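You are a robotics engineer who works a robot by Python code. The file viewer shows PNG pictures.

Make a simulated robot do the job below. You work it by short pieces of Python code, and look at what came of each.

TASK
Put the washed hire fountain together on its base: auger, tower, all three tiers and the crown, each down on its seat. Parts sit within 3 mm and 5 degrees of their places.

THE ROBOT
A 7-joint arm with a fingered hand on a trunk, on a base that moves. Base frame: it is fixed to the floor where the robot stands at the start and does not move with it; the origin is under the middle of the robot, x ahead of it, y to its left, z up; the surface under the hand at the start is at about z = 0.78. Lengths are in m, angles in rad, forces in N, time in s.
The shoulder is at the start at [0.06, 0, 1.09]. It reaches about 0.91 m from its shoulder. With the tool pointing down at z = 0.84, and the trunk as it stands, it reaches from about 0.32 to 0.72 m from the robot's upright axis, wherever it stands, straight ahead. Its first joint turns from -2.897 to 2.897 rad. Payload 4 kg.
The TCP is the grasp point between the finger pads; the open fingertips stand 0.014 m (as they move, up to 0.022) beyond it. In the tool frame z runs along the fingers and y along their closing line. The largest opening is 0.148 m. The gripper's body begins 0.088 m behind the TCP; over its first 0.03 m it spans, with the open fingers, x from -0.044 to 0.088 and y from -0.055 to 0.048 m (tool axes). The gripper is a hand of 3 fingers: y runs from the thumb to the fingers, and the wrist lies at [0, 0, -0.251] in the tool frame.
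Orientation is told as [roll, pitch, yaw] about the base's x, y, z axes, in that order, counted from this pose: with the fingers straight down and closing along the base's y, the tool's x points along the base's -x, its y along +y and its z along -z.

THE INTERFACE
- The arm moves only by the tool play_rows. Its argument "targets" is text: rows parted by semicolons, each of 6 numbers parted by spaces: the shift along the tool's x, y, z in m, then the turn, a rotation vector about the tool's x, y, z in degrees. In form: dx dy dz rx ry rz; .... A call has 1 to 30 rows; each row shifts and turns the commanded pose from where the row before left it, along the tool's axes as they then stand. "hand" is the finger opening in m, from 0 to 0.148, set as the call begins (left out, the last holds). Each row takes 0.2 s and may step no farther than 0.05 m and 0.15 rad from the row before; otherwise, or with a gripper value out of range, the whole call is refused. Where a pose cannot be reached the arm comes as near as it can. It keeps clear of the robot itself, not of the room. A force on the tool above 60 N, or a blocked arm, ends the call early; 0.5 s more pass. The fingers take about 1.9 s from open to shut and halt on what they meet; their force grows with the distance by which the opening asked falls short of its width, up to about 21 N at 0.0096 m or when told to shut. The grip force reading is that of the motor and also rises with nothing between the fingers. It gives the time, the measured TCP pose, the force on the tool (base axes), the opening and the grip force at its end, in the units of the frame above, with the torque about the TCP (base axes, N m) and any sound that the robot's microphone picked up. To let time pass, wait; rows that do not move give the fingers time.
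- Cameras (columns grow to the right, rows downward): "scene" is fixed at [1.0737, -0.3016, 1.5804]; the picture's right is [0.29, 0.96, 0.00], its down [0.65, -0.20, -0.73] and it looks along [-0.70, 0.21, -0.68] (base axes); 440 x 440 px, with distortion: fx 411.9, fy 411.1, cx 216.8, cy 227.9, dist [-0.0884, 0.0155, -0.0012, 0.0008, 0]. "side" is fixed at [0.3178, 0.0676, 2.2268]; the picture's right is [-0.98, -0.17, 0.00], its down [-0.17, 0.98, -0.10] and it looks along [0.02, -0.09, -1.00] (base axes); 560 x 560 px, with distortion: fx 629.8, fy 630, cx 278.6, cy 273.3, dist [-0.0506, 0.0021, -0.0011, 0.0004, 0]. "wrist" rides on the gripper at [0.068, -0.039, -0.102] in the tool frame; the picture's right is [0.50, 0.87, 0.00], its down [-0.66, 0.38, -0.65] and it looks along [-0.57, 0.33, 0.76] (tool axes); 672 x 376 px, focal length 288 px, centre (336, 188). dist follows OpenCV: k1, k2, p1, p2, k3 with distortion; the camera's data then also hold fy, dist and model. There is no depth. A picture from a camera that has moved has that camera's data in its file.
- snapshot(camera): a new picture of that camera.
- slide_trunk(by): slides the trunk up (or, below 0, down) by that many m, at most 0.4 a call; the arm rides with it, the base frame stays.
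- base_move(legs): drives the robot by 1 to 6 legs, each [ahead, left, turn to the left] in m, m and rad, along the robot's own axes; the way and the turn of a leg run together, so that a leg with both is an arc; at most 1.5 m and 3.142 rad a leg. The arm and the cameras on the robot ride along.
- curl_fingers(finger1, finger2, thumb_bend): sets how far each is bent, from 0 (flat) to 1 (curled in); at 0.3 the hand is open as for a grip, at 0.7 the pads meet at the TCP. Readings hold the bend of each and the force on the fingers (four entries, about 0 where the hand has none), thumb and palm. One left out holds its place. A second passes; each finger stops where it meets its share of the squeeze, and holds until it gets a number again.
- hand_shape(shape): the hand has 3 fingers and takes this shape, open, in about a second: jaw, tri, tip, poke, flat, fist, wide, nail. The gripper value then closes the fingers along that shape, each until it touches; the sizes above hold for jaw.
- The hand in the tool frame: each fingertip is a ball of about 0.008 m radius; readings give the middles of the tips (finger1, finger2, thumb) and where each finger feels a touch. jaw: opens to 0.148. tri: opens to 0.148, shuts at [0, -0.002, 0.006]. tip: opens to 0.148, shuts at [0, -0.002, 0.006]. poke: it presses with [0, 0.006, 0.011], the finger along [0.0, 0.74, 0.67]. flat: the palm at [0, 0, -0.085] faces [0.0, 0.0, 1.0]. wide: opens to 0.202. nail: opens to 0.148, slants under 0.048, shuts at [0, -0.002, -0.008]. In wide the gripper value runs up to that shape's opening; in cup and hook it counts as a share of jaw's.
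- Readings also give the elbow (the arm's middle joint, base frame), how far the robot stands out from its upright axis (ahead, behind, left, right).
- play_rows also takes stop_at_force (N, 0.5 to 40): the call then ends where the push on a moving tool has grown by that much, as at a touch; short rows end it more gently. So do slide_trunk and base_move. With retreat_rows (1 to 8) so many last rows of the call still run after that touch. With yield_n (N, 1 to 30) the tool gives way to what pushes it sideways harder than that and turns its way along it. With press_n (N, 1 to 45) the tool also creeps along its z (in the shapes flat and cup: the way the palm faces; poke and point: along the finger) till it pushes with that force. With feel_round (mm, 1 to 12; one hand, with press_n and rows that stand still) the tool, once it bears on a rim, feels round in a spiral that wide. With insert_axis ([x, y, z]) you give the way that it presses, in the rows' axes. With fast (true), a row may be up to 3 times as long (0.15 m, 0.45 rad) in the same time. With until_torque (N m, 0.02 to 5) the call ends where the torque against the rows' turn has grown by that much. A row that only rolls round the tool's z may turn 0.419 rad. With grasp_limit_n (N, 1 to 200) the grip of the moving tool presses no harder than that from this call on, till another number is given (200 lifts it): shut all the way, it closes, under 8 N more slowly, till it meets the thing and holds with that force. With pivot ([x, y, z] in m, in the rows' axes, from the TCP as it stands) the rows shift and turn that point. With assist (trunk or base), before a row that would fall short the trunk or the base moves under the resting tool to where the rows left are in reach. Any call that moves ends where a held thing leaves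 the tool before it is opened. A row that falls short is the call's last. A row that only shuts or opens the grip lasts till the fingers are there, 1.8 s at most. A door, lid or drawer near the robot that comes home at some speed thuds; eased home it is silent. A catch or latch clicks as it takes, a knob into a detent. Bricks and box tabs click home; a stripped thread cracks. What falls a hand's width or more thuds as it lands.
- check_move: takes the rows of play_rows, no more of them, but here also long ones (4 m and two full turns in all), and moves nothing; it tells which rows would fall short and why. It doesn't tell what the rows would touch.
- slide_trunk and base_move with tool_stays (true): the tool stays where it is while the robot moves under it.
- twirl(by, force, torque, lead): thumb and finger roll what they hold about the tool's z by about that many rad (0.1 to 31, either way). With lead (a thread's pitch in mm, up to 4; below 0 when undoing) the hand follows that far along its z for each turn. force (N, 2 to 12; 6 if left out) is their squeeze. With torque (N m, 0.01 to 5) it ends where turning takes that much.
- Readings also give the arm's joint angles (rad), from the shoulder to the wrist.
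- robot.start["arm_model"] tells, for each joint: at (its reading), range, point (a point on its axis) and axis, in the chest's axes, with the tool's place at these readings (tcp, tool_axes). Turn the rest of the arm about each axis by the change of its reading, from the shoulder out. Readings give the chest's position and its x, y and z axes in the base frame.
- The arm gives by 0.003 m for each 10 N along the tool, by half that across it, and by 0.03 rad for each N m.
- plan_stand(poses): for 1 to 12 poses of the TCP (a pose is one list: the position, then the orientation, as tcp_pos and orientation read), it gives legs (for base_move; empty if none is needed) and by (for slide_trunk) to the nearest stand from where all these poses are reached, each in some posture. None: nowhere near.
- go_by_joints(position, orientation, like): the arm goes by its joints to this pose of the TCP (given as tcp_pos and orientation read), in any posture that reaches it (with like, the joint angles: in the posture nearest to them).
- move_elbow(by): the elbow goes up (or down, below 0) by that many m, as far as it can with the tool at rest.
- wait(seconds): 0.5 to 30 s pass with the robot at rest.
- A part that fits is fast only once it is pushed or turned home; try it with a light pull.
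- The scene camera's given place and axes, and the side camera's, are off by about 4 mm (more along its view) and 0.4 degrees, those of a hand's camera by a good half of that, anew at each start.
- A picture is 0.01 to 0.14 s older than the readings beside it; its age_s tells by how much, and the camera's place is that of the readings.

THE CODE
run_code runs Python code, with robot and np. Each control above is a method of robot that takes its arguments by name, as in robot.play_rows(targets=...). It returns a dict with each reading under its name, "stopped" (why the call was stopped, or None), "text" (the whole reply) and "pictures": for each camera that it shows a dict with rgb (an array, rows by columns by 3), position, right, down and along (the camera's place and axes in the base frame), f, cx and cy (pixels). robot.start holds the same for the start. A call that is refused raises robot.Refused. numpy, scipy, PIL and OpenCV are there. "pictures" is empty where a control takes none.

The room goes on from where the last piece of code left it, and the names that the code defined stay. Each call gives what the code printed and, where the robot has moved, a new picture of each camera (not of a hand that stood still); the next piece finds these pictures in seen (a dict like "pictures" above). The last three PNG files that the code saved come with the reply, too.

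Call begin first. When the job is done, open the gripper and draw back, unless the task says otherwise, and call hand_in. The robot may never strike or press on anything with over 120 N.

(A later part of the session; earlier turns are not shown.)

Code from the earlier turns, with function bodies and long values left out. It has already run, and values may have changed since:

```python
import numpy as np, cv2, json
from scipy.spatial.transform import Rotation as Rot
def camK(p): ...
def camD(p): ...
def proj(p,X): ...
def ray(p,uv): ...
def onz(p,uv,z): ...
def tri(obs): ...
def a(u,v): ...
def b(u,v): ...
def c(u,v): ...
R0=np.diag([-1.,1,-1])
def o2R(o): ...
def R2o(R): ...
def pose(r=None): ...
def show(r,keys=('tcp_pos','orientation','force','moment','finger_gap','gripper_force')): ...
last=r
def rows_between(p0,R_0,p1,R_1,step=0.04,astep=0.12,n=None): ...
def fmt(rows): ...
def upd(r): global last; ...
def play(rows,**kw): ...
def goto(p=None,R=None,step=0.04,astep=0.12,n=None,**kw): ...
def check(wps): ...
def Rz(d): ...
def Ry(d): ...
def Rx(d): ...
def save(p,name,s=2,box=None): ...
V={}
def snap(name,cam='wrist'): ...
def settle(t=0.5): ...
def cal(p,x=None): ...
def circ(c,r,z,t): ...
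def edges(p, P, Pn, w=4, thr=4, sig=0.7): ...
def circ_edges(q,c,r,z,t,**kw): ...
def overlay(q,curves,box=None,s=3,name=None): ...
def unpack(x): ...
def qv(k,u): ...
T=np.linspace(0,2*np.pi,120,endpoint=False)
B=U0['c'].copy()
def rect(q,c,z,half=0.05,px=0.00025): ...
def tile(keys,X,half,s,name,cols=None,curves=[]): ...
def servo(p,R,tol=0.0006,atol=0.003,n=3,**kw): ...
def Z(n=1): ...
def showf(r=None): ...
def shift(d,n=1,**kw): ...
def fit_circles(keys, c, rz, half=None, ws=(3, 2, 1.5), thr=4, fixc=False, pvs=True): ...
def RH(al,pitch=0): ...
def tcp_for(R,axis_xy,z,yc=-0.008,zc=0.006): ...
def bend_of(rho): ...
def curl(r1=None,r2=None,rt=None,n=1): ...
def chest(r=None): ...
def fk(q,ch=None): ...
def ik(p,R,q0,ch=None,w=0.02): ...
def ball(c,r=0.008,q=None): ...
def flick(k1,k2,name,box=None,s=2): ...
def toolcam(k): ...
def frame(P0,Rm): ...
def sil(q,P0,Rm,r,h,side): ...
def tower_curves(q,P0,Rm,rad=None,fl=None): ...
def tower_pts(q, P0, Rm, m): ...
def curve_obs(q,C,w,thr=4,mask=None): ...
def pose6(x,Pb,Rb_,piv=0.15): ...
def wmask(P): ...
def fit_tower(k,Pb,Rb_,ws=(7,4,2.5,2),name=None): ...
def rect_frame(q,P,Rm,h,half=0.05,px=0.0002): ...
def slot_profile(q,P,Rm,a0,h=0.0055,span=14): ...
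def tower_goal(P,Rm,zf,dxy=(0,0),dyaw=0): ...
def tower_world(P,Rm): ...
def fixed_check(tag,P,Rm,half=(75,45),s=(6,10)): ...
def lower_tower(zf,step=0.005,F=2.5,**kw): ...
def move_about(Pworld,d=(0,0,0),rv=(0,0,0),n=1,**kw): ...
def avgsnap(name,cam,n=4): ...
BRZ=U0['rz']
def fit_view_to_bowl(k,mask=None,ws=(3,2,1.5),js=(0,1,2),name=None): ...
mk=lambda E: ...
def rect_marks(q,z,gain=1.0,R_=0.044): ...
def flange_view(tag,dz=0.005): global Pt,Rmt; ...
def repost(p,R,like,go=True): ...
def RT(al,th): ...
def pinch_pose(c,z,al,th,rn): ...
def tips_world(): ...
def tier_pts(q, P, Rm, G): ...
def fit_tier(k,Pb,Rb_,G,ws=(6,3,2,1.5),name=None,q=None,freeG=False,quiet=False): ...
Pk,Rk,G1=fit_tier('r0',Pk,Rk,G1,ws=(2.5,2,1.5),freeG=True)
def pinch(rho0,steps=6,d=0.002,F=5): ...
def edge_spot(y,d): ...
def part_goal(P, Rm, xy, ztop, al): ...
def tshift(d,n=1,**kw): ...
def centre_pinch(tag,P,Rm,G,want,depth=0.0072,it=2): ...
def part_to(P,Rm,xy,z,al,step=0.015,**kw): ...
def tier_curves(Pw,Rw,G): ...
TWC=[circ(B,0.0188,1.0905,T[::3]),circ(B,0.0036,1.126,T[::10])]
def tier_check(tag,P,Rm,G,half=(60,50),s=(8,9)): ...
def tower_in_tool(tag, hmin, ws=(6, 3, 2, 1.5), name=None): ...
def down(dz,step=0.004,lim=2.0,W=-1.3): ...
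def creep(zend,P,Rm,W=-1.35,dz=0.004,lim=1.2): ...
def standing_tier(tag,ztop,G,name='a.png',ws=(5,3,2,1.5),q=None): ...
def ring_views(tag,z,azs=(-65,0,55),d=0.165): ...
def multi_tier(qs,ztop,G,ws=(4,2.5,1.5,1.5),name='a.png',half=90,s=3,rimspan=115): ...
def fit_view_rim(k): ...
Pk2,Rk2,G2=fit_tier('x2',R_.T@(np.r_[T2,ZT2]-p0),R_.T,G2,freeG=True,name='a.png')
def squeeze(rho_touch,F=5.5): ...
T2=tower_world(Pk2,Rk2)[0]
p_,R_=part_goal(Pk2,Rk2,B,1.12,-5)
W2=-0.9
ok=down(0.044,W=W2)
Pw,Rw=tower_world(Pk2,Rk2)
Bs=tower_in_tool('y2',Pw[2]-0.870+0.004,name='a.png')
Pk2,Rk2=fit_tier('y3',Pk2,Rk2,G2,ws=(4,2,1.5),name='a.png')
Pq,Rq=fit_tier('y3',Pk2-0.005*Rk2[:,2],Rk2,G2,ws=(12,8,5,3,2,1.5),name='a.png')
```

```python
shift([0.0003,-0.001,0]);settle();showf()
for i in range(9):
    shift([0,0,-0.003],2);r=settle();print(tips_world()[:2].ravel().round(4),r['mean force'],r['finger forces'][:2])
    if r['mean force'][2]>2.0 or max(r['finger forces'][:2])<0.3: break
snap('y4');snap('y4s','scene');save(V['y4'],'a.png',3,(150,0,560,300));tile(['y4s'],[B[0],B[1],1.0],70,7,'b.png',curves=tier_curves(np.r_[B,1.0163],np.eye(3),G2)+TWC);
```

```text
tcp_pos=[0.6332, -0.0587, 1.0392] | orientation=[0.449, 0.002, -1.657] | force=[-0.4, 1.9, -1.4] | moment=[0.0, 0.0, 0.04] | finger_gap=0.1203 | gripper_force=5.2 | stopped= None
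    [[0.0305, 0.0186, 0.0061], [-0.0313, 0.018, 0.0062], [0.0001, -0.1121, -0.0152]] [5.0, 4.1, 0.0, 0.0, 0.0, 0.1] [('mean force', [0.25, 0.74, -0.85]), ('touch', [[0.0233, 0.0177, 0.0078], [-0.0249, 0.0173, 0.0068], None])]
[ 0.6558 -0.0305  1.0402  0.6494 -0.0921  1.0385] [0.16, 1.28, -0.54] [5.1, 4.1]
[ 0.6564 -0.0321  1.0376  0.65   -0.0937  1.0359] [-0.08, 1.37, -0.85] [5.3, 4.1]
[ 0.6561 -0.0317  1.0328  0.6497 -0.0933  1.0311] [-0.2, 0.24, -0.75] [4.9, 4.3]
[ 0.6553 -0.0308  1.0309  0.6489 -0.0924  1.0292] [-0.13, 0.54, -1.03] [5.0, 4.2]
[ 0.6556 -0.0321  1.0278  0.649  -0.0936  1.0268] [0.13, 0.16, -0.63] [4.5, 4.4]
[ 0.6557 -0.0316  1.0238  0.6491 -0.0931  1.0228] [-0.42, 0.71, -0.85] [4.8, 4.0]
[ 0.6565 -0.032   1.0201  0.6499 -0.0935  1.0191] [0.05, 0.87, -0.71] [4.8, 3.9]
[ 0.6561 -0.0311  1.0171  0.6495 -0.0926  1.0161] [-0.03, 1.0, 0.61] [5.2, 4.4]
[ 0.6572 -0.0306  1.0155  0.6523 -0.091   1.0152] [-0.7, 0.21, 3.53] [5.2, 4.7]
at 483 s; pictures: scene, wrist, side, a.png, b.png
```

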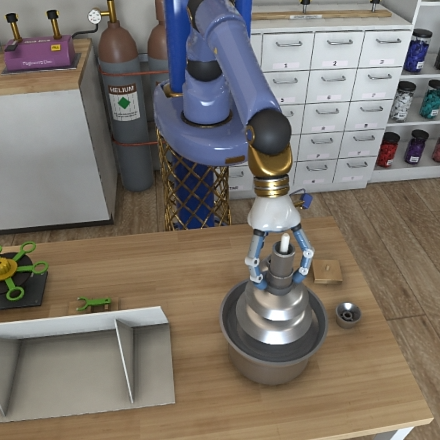

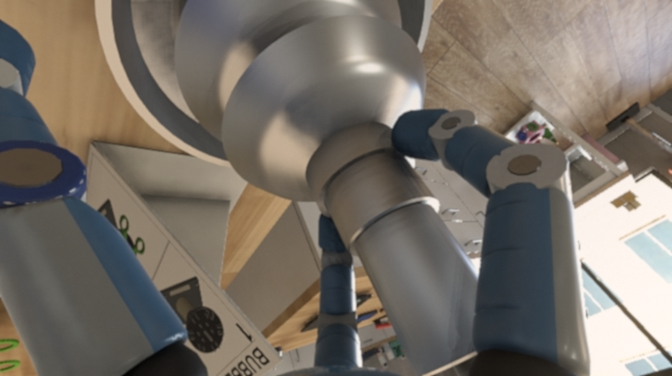

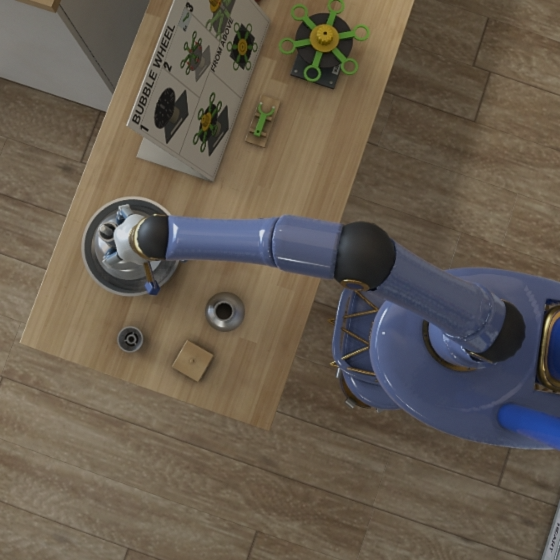

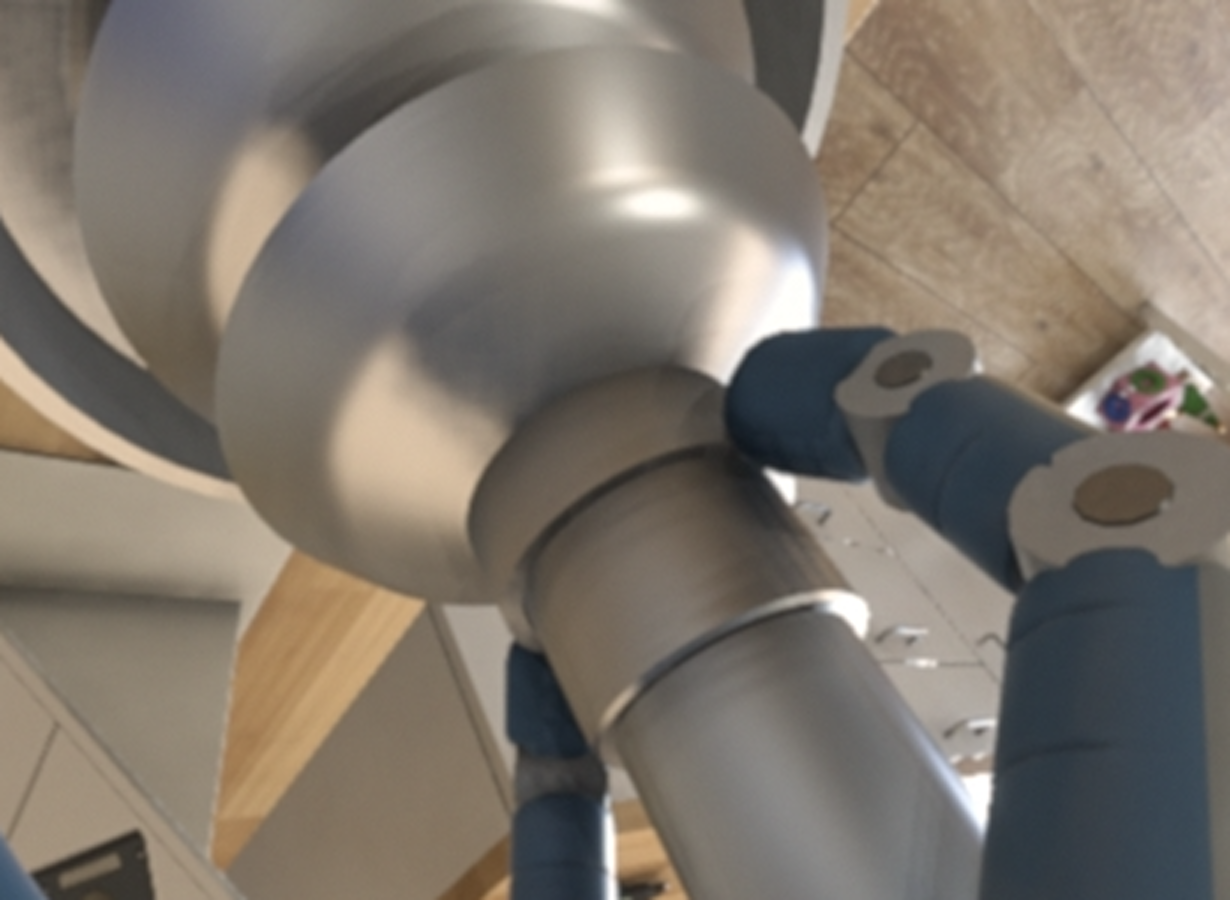

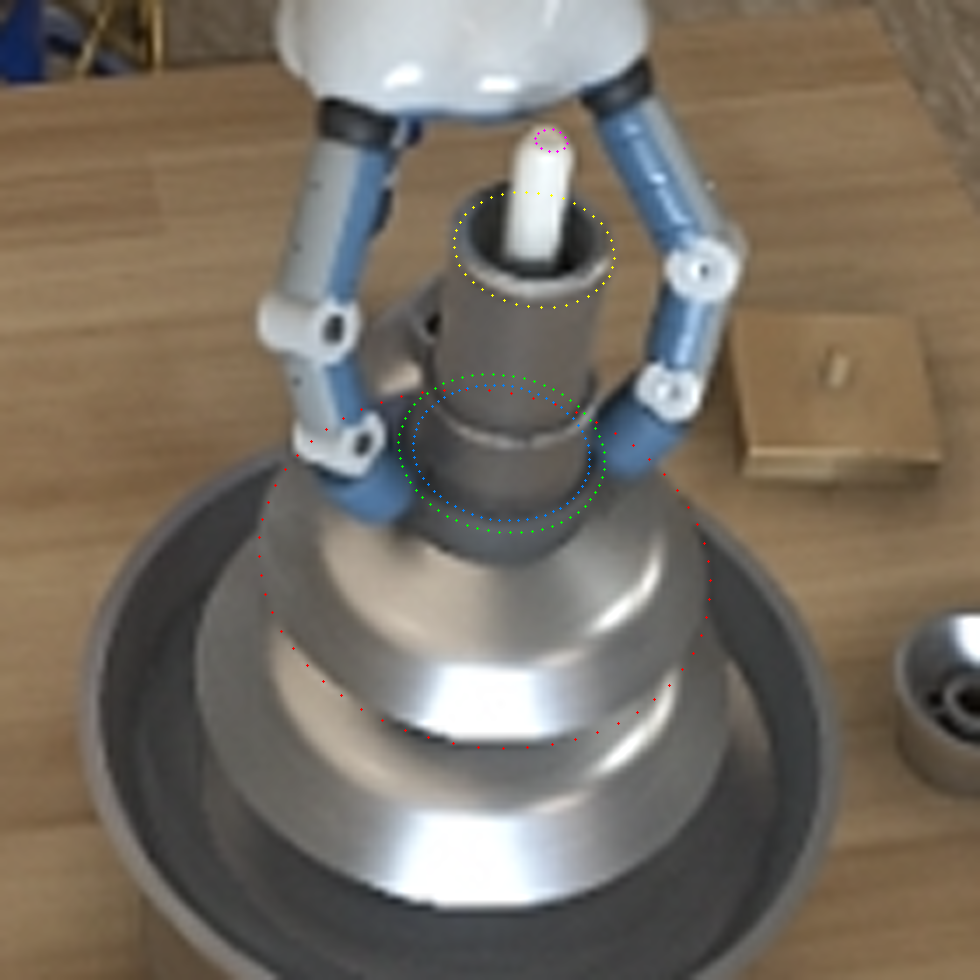

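```python
shift([0,0,0.001]);curl(0.044,0.044);curl(0.056,0.056);showf()
shift([-0.02,0.002,0.008],4);shift([-0.07,0.005,0.04],6)
goto([0.47,-0.04,1.10],RT(-5,12));upd(robot.hand_shape(shape='wide'))
ks=ring_views('z',1.09,azs=(-50,0,45),d=0.17)
goto([0.45,-0.12,1.09],Rz(-10)@R0);settle();snap('zs','scene');snap('zt','side')
qs=[fit_view_rim(k) for k in ks+['zs','zt']]
multi_tier(qs,1.0163,G2,half=75,s=3);multi_tier(qs,0.969,G1,half=75,s=3,name='b.png',rimspan=90);
```

```text
tcp_pos=[0.6348, -0.0585, 1.0112] | orientation=[0.452, 0.001, -1.656] | force=[0.4, 0.1, 0.2] | moment=[0.0, 0.02, 0.02] | finger_gap=0.1338 | gripper_force=0.1 | stopped= None
    [[0.0479, 0.0277, 0.0058], [-0.0483, 0.0277, 0.0065], [0.0001, -0.1121, -0.0152]] [0.0, 0.0, 0.1, 0.1, 0.1, 0.0] [('mean force', [-0.16, 0.18, -0.16])]
-50 [0.5445, 0.0678, 1.091] [0.077, 0.836, 0.428, 0.922, -0.314, 1.44, 0.082]
0 [0.4816, -0.0624, 1.0889] [0.51, 0.648, 0.634, 1.335, -0.38, 1.279, -0.909]
45 [0.5317, -0.1822, 1.0914] [0.574, 0.941, 0.707, 0.817, -0.55, 1.527, -1.915]
z0 view fix [ 0.0003 -0.0006 -0.0003  0.0001 -0.     -0.0001] 191 0.13
z1 view fix [ 0.0003  0.0009 -0.0019 -0.0002  0.0002  0.    ] 187 0.13
z2 view fix [-0.0008  0.0002 -0.0013 -0.     -0.0001  0.    ] 191 0.12
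zs view fix [ 0.0001  0.0002 -0.0013 -0.0007 -0.0001  0.0003] 202 0.14
zt view fix [ 0.0002  0.     -0.0011  0.      0.      0.    ] 245 0.09
top [ 0.6518 -0.0624  1.0177] off [-0.4834 -0.5821] rim centre [ 0.6522 -0.0626  0.9734] axis [-0.0086  0.0055  0.9999] tilt 0.59 med 0.23 328
top [ 0.6513 -0.062   0.9698] off [-1.0174 -0.2677] rim centre [ 0.6522 -0.0623  0.9196] axis [-0.0182  0.0059  0.9998] tilt 1.1 med 0.18 372
at 501 s; pictures: scene, wrist, side, a.png, b.png
```

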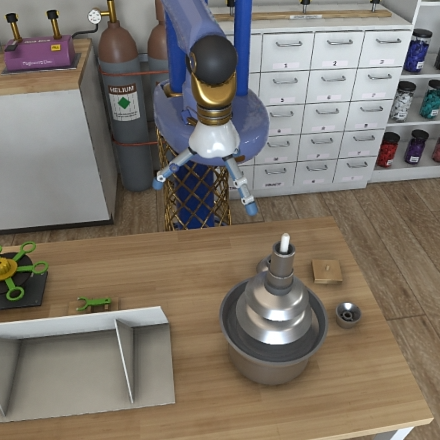

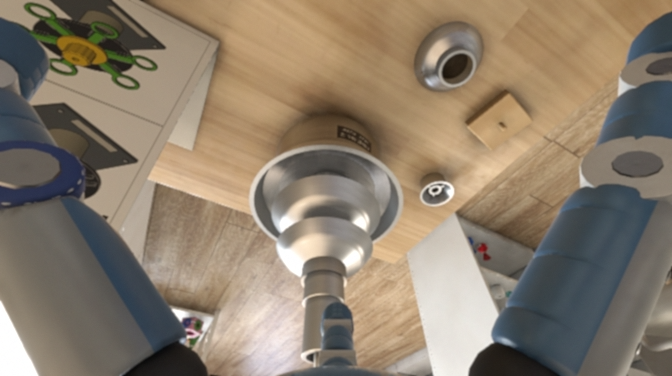

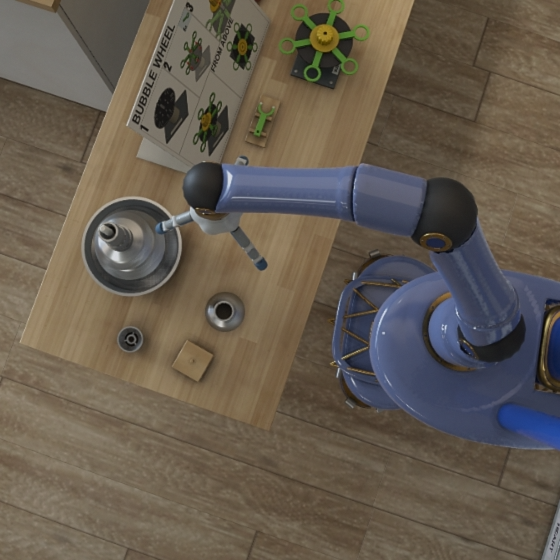

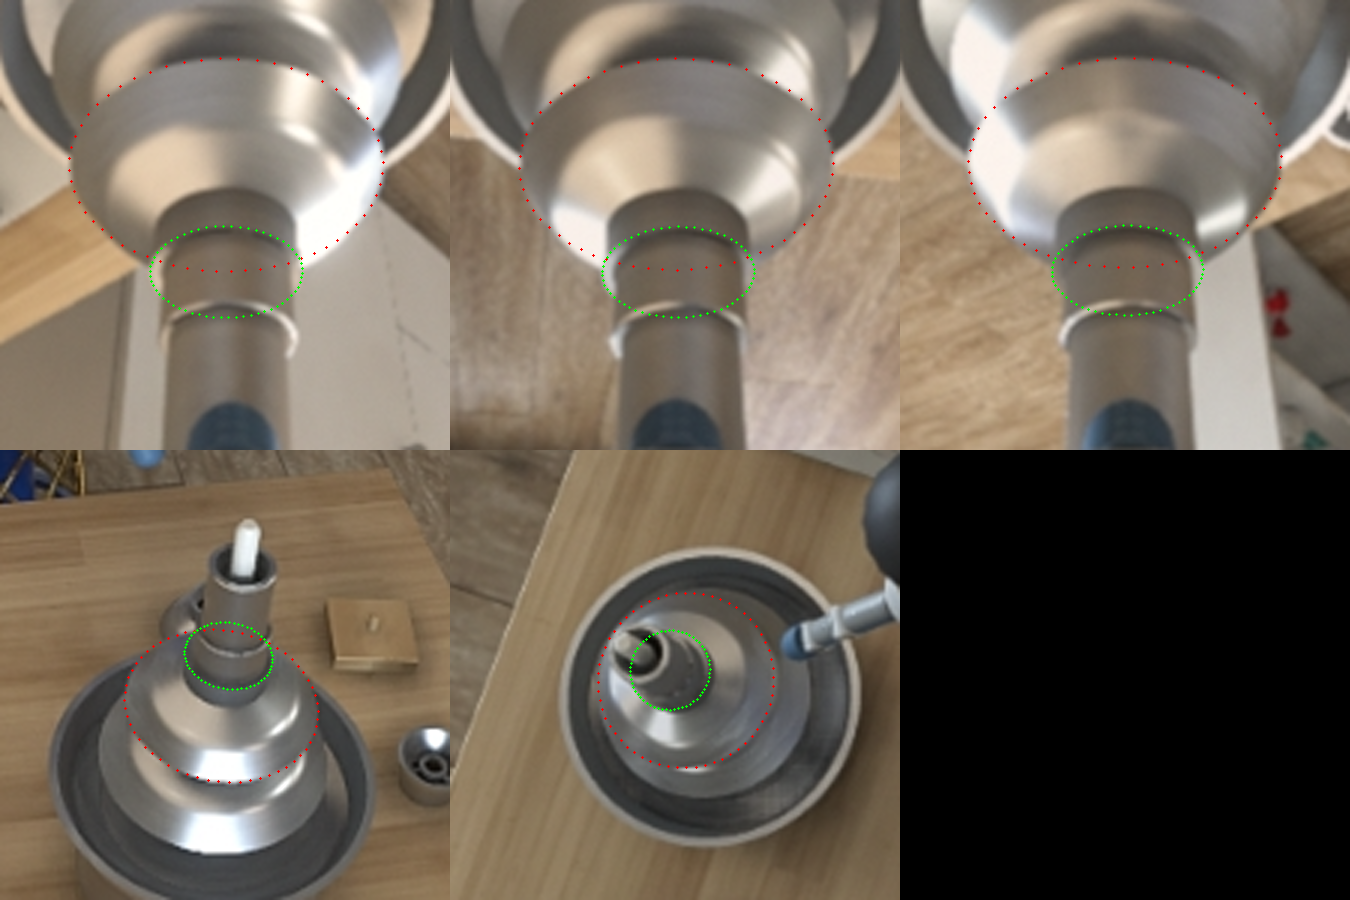

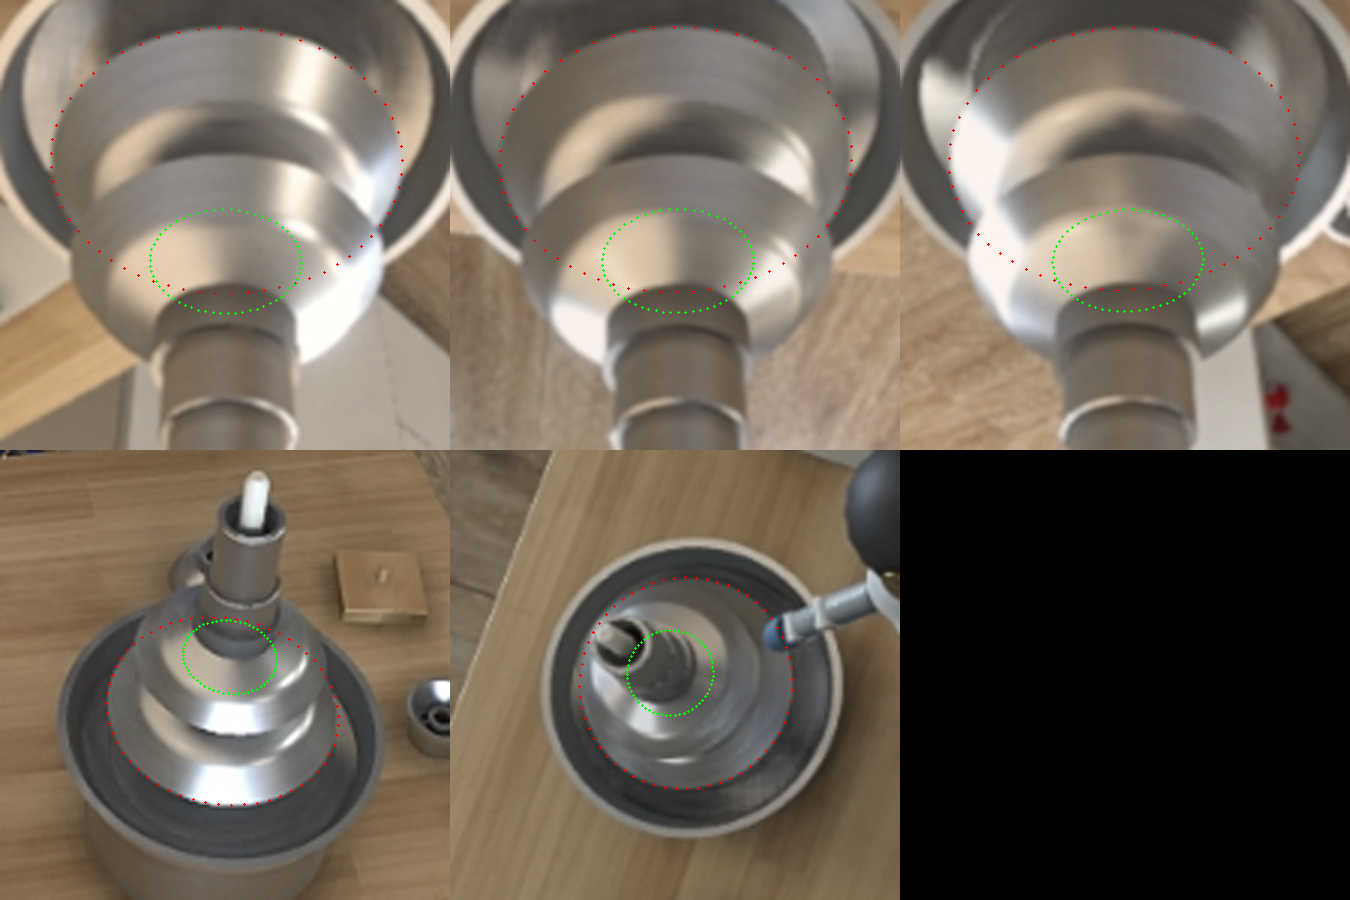

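```python
goto([0.40,-0.02,1.08],Rz(-30)@R0)
xr=last['robot x, y, heading'];print(xr)
upd(robot.base_move(legs=[[-0.003-xr[0],-xr[1],0]],tool_stays=True));print(last['robot x, y, heading'],last['stopped'],last['tcp_pos'],last['joint angles'],last['trunk travel left (down, up)'])
repost([0.42,0.03,1.05],Rz(-30)@R0,[-0.1,0.2,0,2.0,0,0.9,-1.1])
T3=np.array([0.44,0.0368])
for i,(yaw,z,o) in enumerate([(-10,0.925,0.04),(-100,0.925,0.04)]):
    R=Rz(yaw)@R0;off=R@np.array([0.068,-0.039,0]);off=off/np.linalg.norm(off)*o
    goto(np.r_[T3[:2]+off[:2],z],R,astep=0.14);settle();show(last);snap(f'c{i}')
c_,rz_,Qs=fit_circles(['c0','c1'],T3[:2],[(0.046,0.779)],ws=(6,3,2))
rz0=[tuple(rz_[0]),(0.023,0.817),(0.0193,0.817)]
tile(['c0','c1'],[c_[0],c_[1],0.81],70,5,'a.png',curves=[circ(c_,r_,z_,T[::2]) for r_,z_ in rz0]);
```

```text
[-0.1077, 0.0021, -0.0]
[-0.0013, -0.0026, 0.001] None [0.3986, -0.0196, 1.0807] [0.756, 0.066, 0.73, 2.126, -0.052, 0.965, -1.042] [-0.585, 0.005]
repost [-0.1   0.16 -0.02  2.09  0.    0.89 -0.97] 0.0001 zmin 1.05 dist to tower 0.25 x 0.4 0.42 y -0.02 0.03
[-0.061, 0.159, 0.028, 2.1, -0.003, 0.885, -0.956] None
tcp_pos=[0.4034, 0.0234, 0.9262] | orientation=[-0.003, 0.001, -0.174] | force=[-0.5, 0.2, -0.6] | moment=[0.0, 0.0, -0.02] | finger_gap=0.2023 | gripper_force=0.2 | stopped= None
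tcp_pos=[0.4254, 0.075, 0.9248] | orientation=[-0.003, 0.0, -1.749] | force=[0.8, 0.7, 0.6] | moment=[0.02, 0.0, 0.02] | finger_gap=0.2023 | gripper_force=0.1 | stopped= None
c [0.4419 0.0389] rz [[0.046, 0.7796]] med 0.22
at 512 s; pictures: scene, wrist, side, a.png
```

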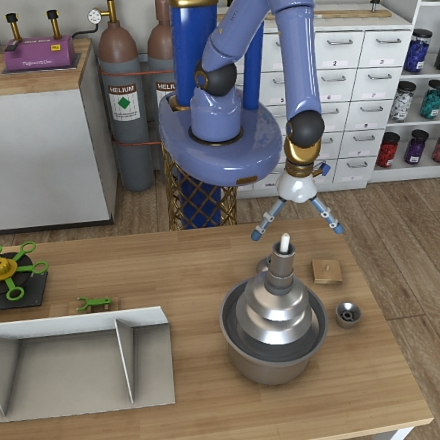

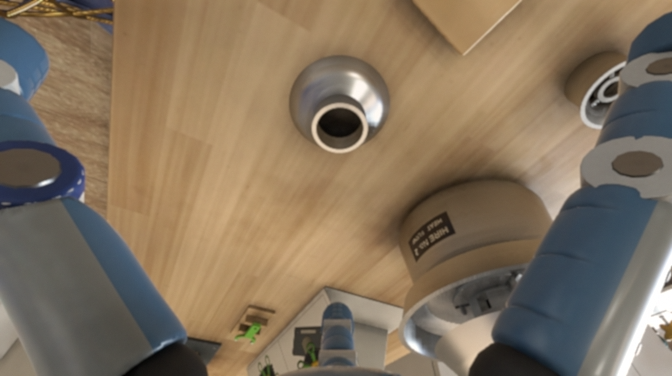

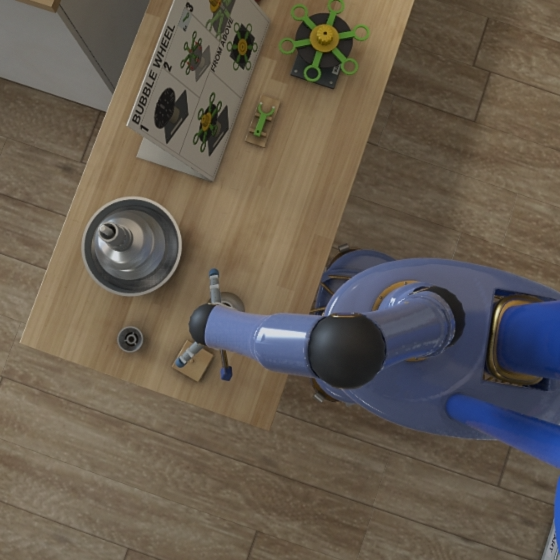

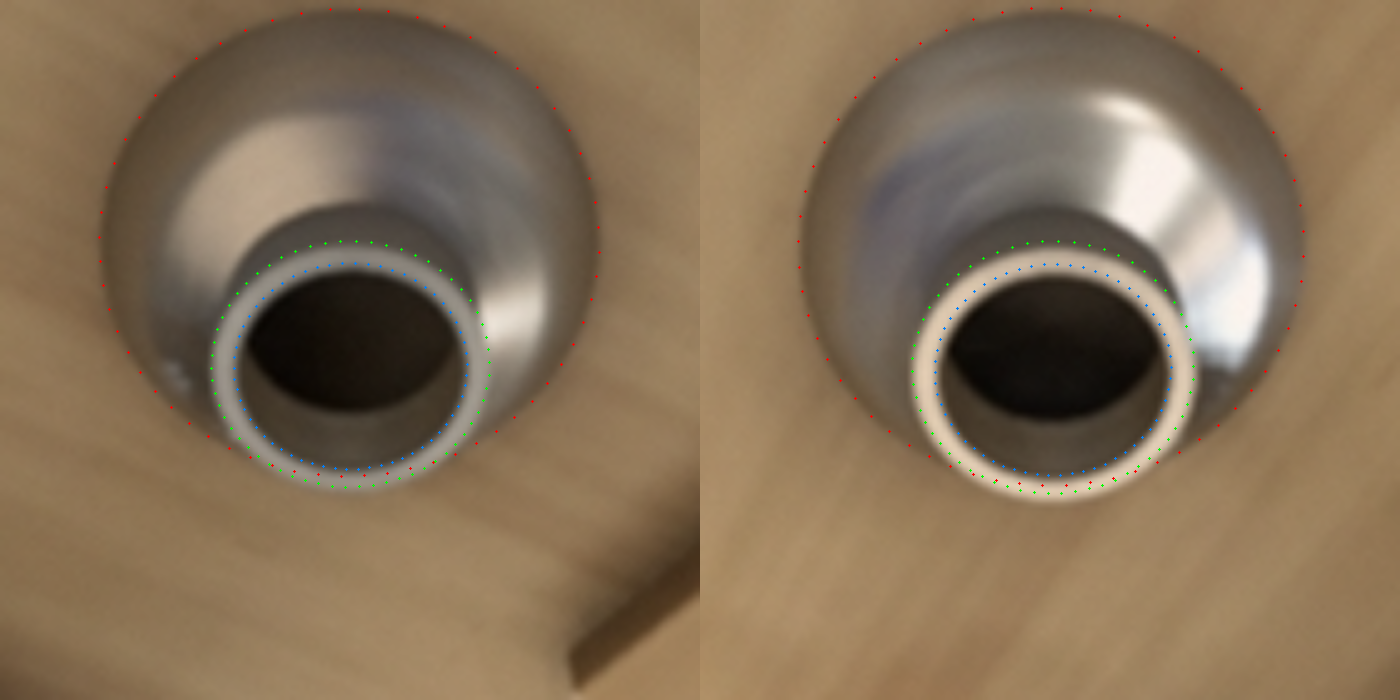

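```python
c_,rz_,Qs=fit_circles(['c0','c1'],c_,[(0.046,0.7796),(0.023,0.819),(0.0193,0.819)],ws=(2,1.5,1.5),thr=2)
T3=c_;ZT3=rz_[1:3,1].mean();G3=np.array([rz_[0,0],rz_[1,0],rz_[2,0],ZT3-rz_[0,1],0.0198]);print(G3,ZT3)
RV=Rz(5)@R0
goto([T3[0],T3[1],0.93],RV,astep=0.14);upd(robot.hand_shape(shape='tri'));play(Z(4),hand=0.07)
p_=np.r_[T3,ZT3-0.0075+0.006]
goto(p_+[0,0,0.02],RV,step=0.02);servo(p_+[0,0,0.02],RV,n=1);goto(p_+[0,0,0.001],RV,step=0.005);settle();showf()
snap('c2');p0,R_=pose();Pk3,Rk3,G3=fit_tier('c2',R_.T@(np.r_[T3,ZT3]-p0),R_.T,G3,freeG=True)
Pk3,Rk3=centre_pinch('c3',Pk3,Rk3,G3,[0,0,0.006],depth=0.0075)
play(Z(3),hand=0.05);play(Z(10),hand=0.0,grasp_limit_n=5);showf()
shift([0,0,0.010],5);settle(1);showf();snap('c4');Pk3,Rk3=fit_tier('c4',Pk3,Rk3,G3,name='a.png')
```

```text
c [0.4419 0.0389] rz [[0.0461, 0.7798], [0.0228, 0.8189], [0.0189, 0.819]] med 0.15
[0.0461 0.0228 0.0189 0.0392 0.0198] 0.8189658674877635
tcp_pos=[0.4405, 0.039, 0.8201] | orientation=[0.0, 0.0, 0.087] | force=[-0.4, 0.3, -0.8] | moment=[0.0, -0.03, -0.01] | finger_gap=0.0685 | gripper_force=0.1 | stopped= None
    [[0.0369, 0.0211, 0.0063], [-0.0364, 0.021, 0.0057], [0.0005, -0.043, 0.0064]] [0.0, 0.1, 0.1, 0.0, 0.0, 0.0] [('mean force', [0.03, -0.14, 0.3])]
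c2 top [-0.0006 -0.0011  0.0012] axis [-0.0051  0.     -1.    ] theta 0.0 med 0.14 265 [0.0461 0.0228 0.0192 0.0387 0.0194]
c3 top [ 0.      0.0001 -0.0017] axis [-0.0046 -0.0003 -1.    ] theta -0.0 med 0.14 261 
pinch centre in tool [0.0001 0.0001 0.0058]
tcp_pos=[0.4425, 0.038, 0.8157] | orientation=[0.0, 0.0, 0.087] | force=[0.3, -0.2, 0.2] | moment=[-0.05, 0.03, 0.01] | finger_gap=0.0393 | gripper_force=3.1 | stopped= None
    [[0.0256, 0.0154, 0.0059], [-0.0249, 0.0139, 0.0063], [-0.0011, -0.0265, 0.0067]] [3.3, 2.6, 0.0, 0.1, 3.3, 0.0] [('mean force', [0.03, -0.15, 0.18]), ('touch', [[0.0189, 0.0122, 0.006], [-0.0193, 0.0107, 0.0052], [-0.0001, -0.021, 0.0055]])]
tcp_pos=[0.4422, 0.0396, 0.8264] | orientation=[0.0, 0.0, 0.087] | force=[0.1, 0.2, -0.2] | moment=[-0.02, -0.04, 0.01] | finger_gap=0.0404 | gripper_force=4.0 | stopped= None
    [[0.0256, 0.0143, 0.0061], [-0.0249, 0.0139, 0.0063], [-0.0011, -0.0265, 0.0067]] [3.0, 2.5, 0.0, 0.0, 3.4, 0.1] [('mean force', [-0.3, 0.2, -0.54]), ('touch', [[0.019, 0.0123, 0.0061], [-0.0189, 0.0097, 0.006], [0.0001, -0.0206, 0.0061]])]
c4 top [-0.0003  0.0002 -0.0018] axis [-0.006   0.0003 -1.    ] theta 0.0 med 0.16 258
at 530 s; pictures: scene, wrist, side, a.png
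```

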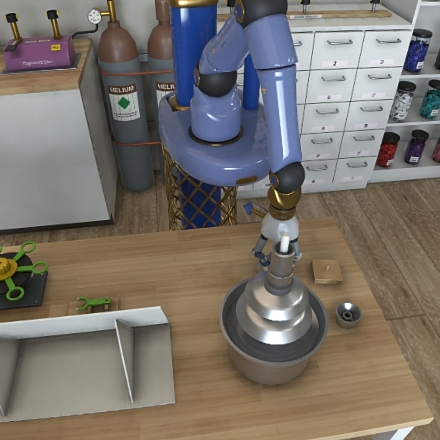

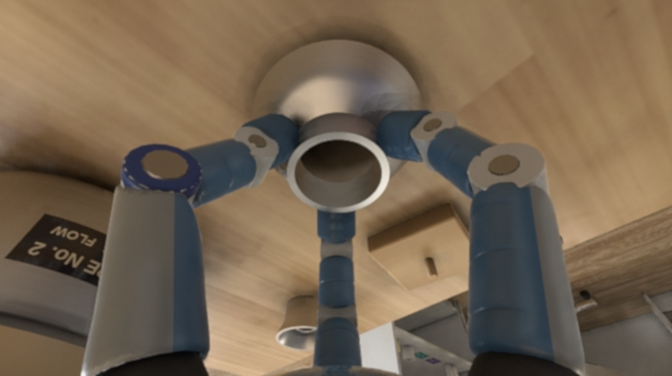

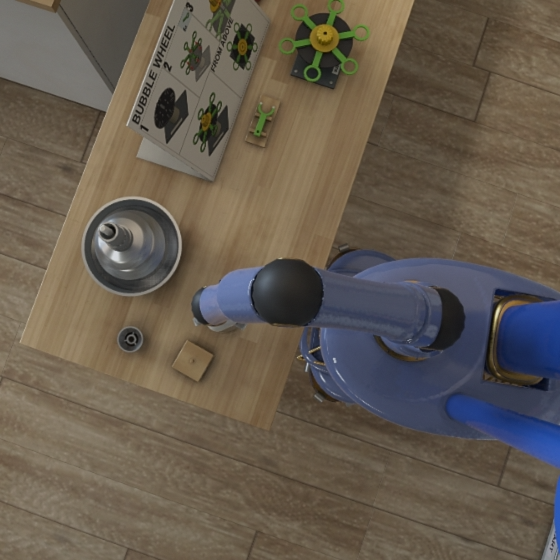

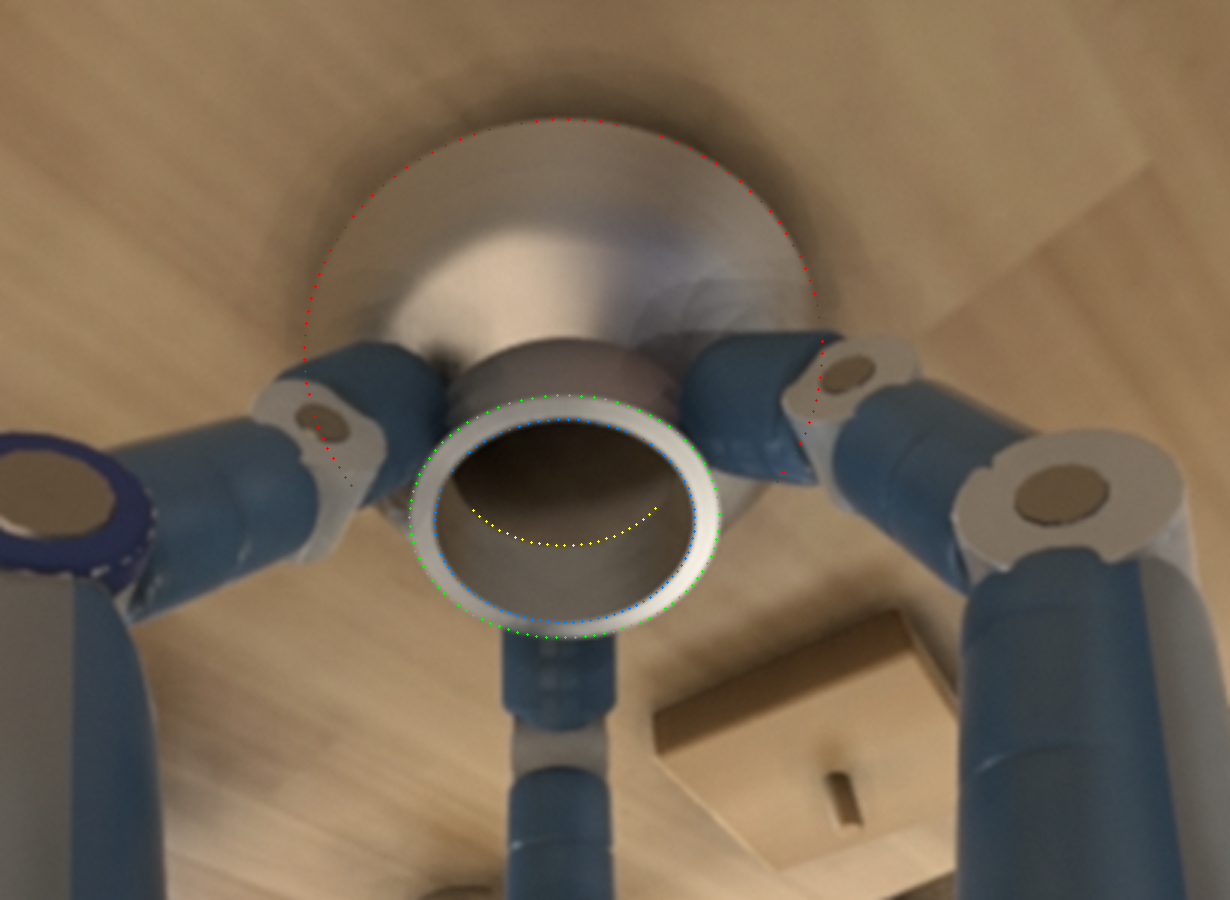

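```python
def vgoal(P,Rm,xy,z,tilt=0,Rbase=None):
    Rbase=RV if Rbase is None else Rbase
    a_=Rbase@Rm[:,2];dR=Rot.from_rotvec(np.cross(a_,[0,0,1.])).as_matrix();R=Rz(-5)@Ry(-tilt)@Rz(5)@dR@Rbase
    return np.r_[xy[:2],z]-R@P,R
def vto(P,Rm,xy,z,tilt=0,step=0.015,**kw):
    r=goto(*vgoal(P,Rm,xy,z,tilt),step=step,astep=0.04,**kw);Pw,Rw=tower_world(P,Rm);print('top',Pw,'ax',Rw[:,2],r['force'],r['finger forces'],r['joint angles']);return r
check([vgoal(Pk3,Rk3,[0.46,0.02],1.18,8),vgoal(Pk3,Rk3,B,1.18,8),vgoal(Pk3,Rk3,B,1.145,3),vgoal(Pk3,Rk3,B,1.125,0),vgoal(Pk3,Rk3,B,1.06,0)])
vto(Pk3,Rk3,T3,1.0,0,0.02);vto(Pk3,Rk3,[0.48,0.01],1.18,8,0.02);vto(Pk3,Rk3,B,1.18,8,0.012);vto(Pk3,Rk3,B,1.148,3,0.005);vto(Pk3,Rk3,B,1.128,0,0.005)
servo(*vgoal(Pk3,Rk3,B,1.117),n=2);showf()
snap('c5');Pk3,Rk3=fit_tier('c5',Pk3,Rk3,G3,ws=(2,1.5));Pw,Rw=tower_world(Pk3,Rk3);print(Pw,Rw[:,2])
q=toolcam('c5');p0,R_=pose();W2T=lambda X:(X-p0)@R_
overlay(q,tier_pts(q,Pk3,Rk3,G3)[1:3]+[W2T(circ(B,0.0145,1.092,T)),W2T(circ(B,0.0036,1.126,T[::4])),W2T(circ(B,*BRZ[2],T))],box=(200,0,480,280),s=4,name='a.png')
tier_check('c5',Pk3,Rk3,G3,half=(50,45),s=(10,10))
```

```text
every row is in reach
fingertips at the last pose, as now bent (base frame): [[0.626, -0.05, 1.054], [0.675, -0.046, 1.054], [0.654, -0.089, 1.054]]
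top [0.4396 0.0383 1.0027] ax [-0.0023  0.0031  1.    ] [-0.3, -0.3, -0.2] [2.9, 2.6, 0.0, 0.1, 3.2, 0.0] [0.023, 0.298, 0.143, 2.091, -0.065, 0.747, -1.501]
top [0.4826 0.0081 1.1778] ax [-0.1356  0.0047  0.9907] [0.2, 0.2, -1.0] [3.7, 3.7, 0.1, 0.0, 4.4, 0.0] [0.091, 0.093, 0.127, 1.768, -0.023, 1.138, -1.618]
top [ 0.6516 -0.0626  1.1818] ax [-0.1434  0.0145  0.9896] [-0.8, 0.0, -1.0] [3.7, 3.7, 0.0, 0.0, 4.3, 0.0] [0.148, 0.66, 0.093, 0.923, -0.058, 1.41, -1.733]
top [ 0.651  -0.0611  1.148 ] ax [-0.0578  0.0062  0.9983] [0.3, 0.3, 0.5] [4.4, 3.7, 0.0, 0.0, 4.0, 0.0] [0.141, 0.745, 0.091, 0.866, -0.061, 1.47, -1.73]
top [ 0.6523 -0.0626  1.1276] ax [ 0.0032 -0.0025  1.    ] [0.3, 0.3, -1.0] [3.8, 3.8, 0.0, 0.1, 4.4, 0.1] [0.138, 0.822, 0.091, 0.789, -0.061, 1.529, -1.726]
tcp_pos=[0.653, -0.0634, 1.1143] | orientation=[-0.009, -0.009, 0.087] | force=[0.3, -0.9, -1.3] | moment=[0.0, 0.0, 0.02] | finger_gap=0.0401 | gripper_force=5.3 | stopped= None
    [[0.0256, 0.0143, 0.0061], [-0.0244, 0.0146, 0.0052], [-0.0011, -0.0265, 0.0067]] [3.8, 3.8, 0.0, 0.0, 4.3, 0.0] [('mean force', [0.44, 0.52, -0.6]), ('touch', [[0.0198, 0.0121, 0.007], [-0.0194, 0.0112, 0.0054], [-0.0004, -0.0206, 0.0055]])]
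c5 top [-0.0002  0.0003 -0.0019] axis [-0.0014 -0.0148 -0.9999] theta -0.8 med 0.19 245 
[ 0.6532 -0.0631  1.1162] [-0.0071 -0.0064  1.    ]
top [ 0.6532 -0.0631  1.1162] ax [-0.0071 -0.0064  1.    ]
at 544 s; pictures: scene, wrist, side, a.png, b.png, c.png
```

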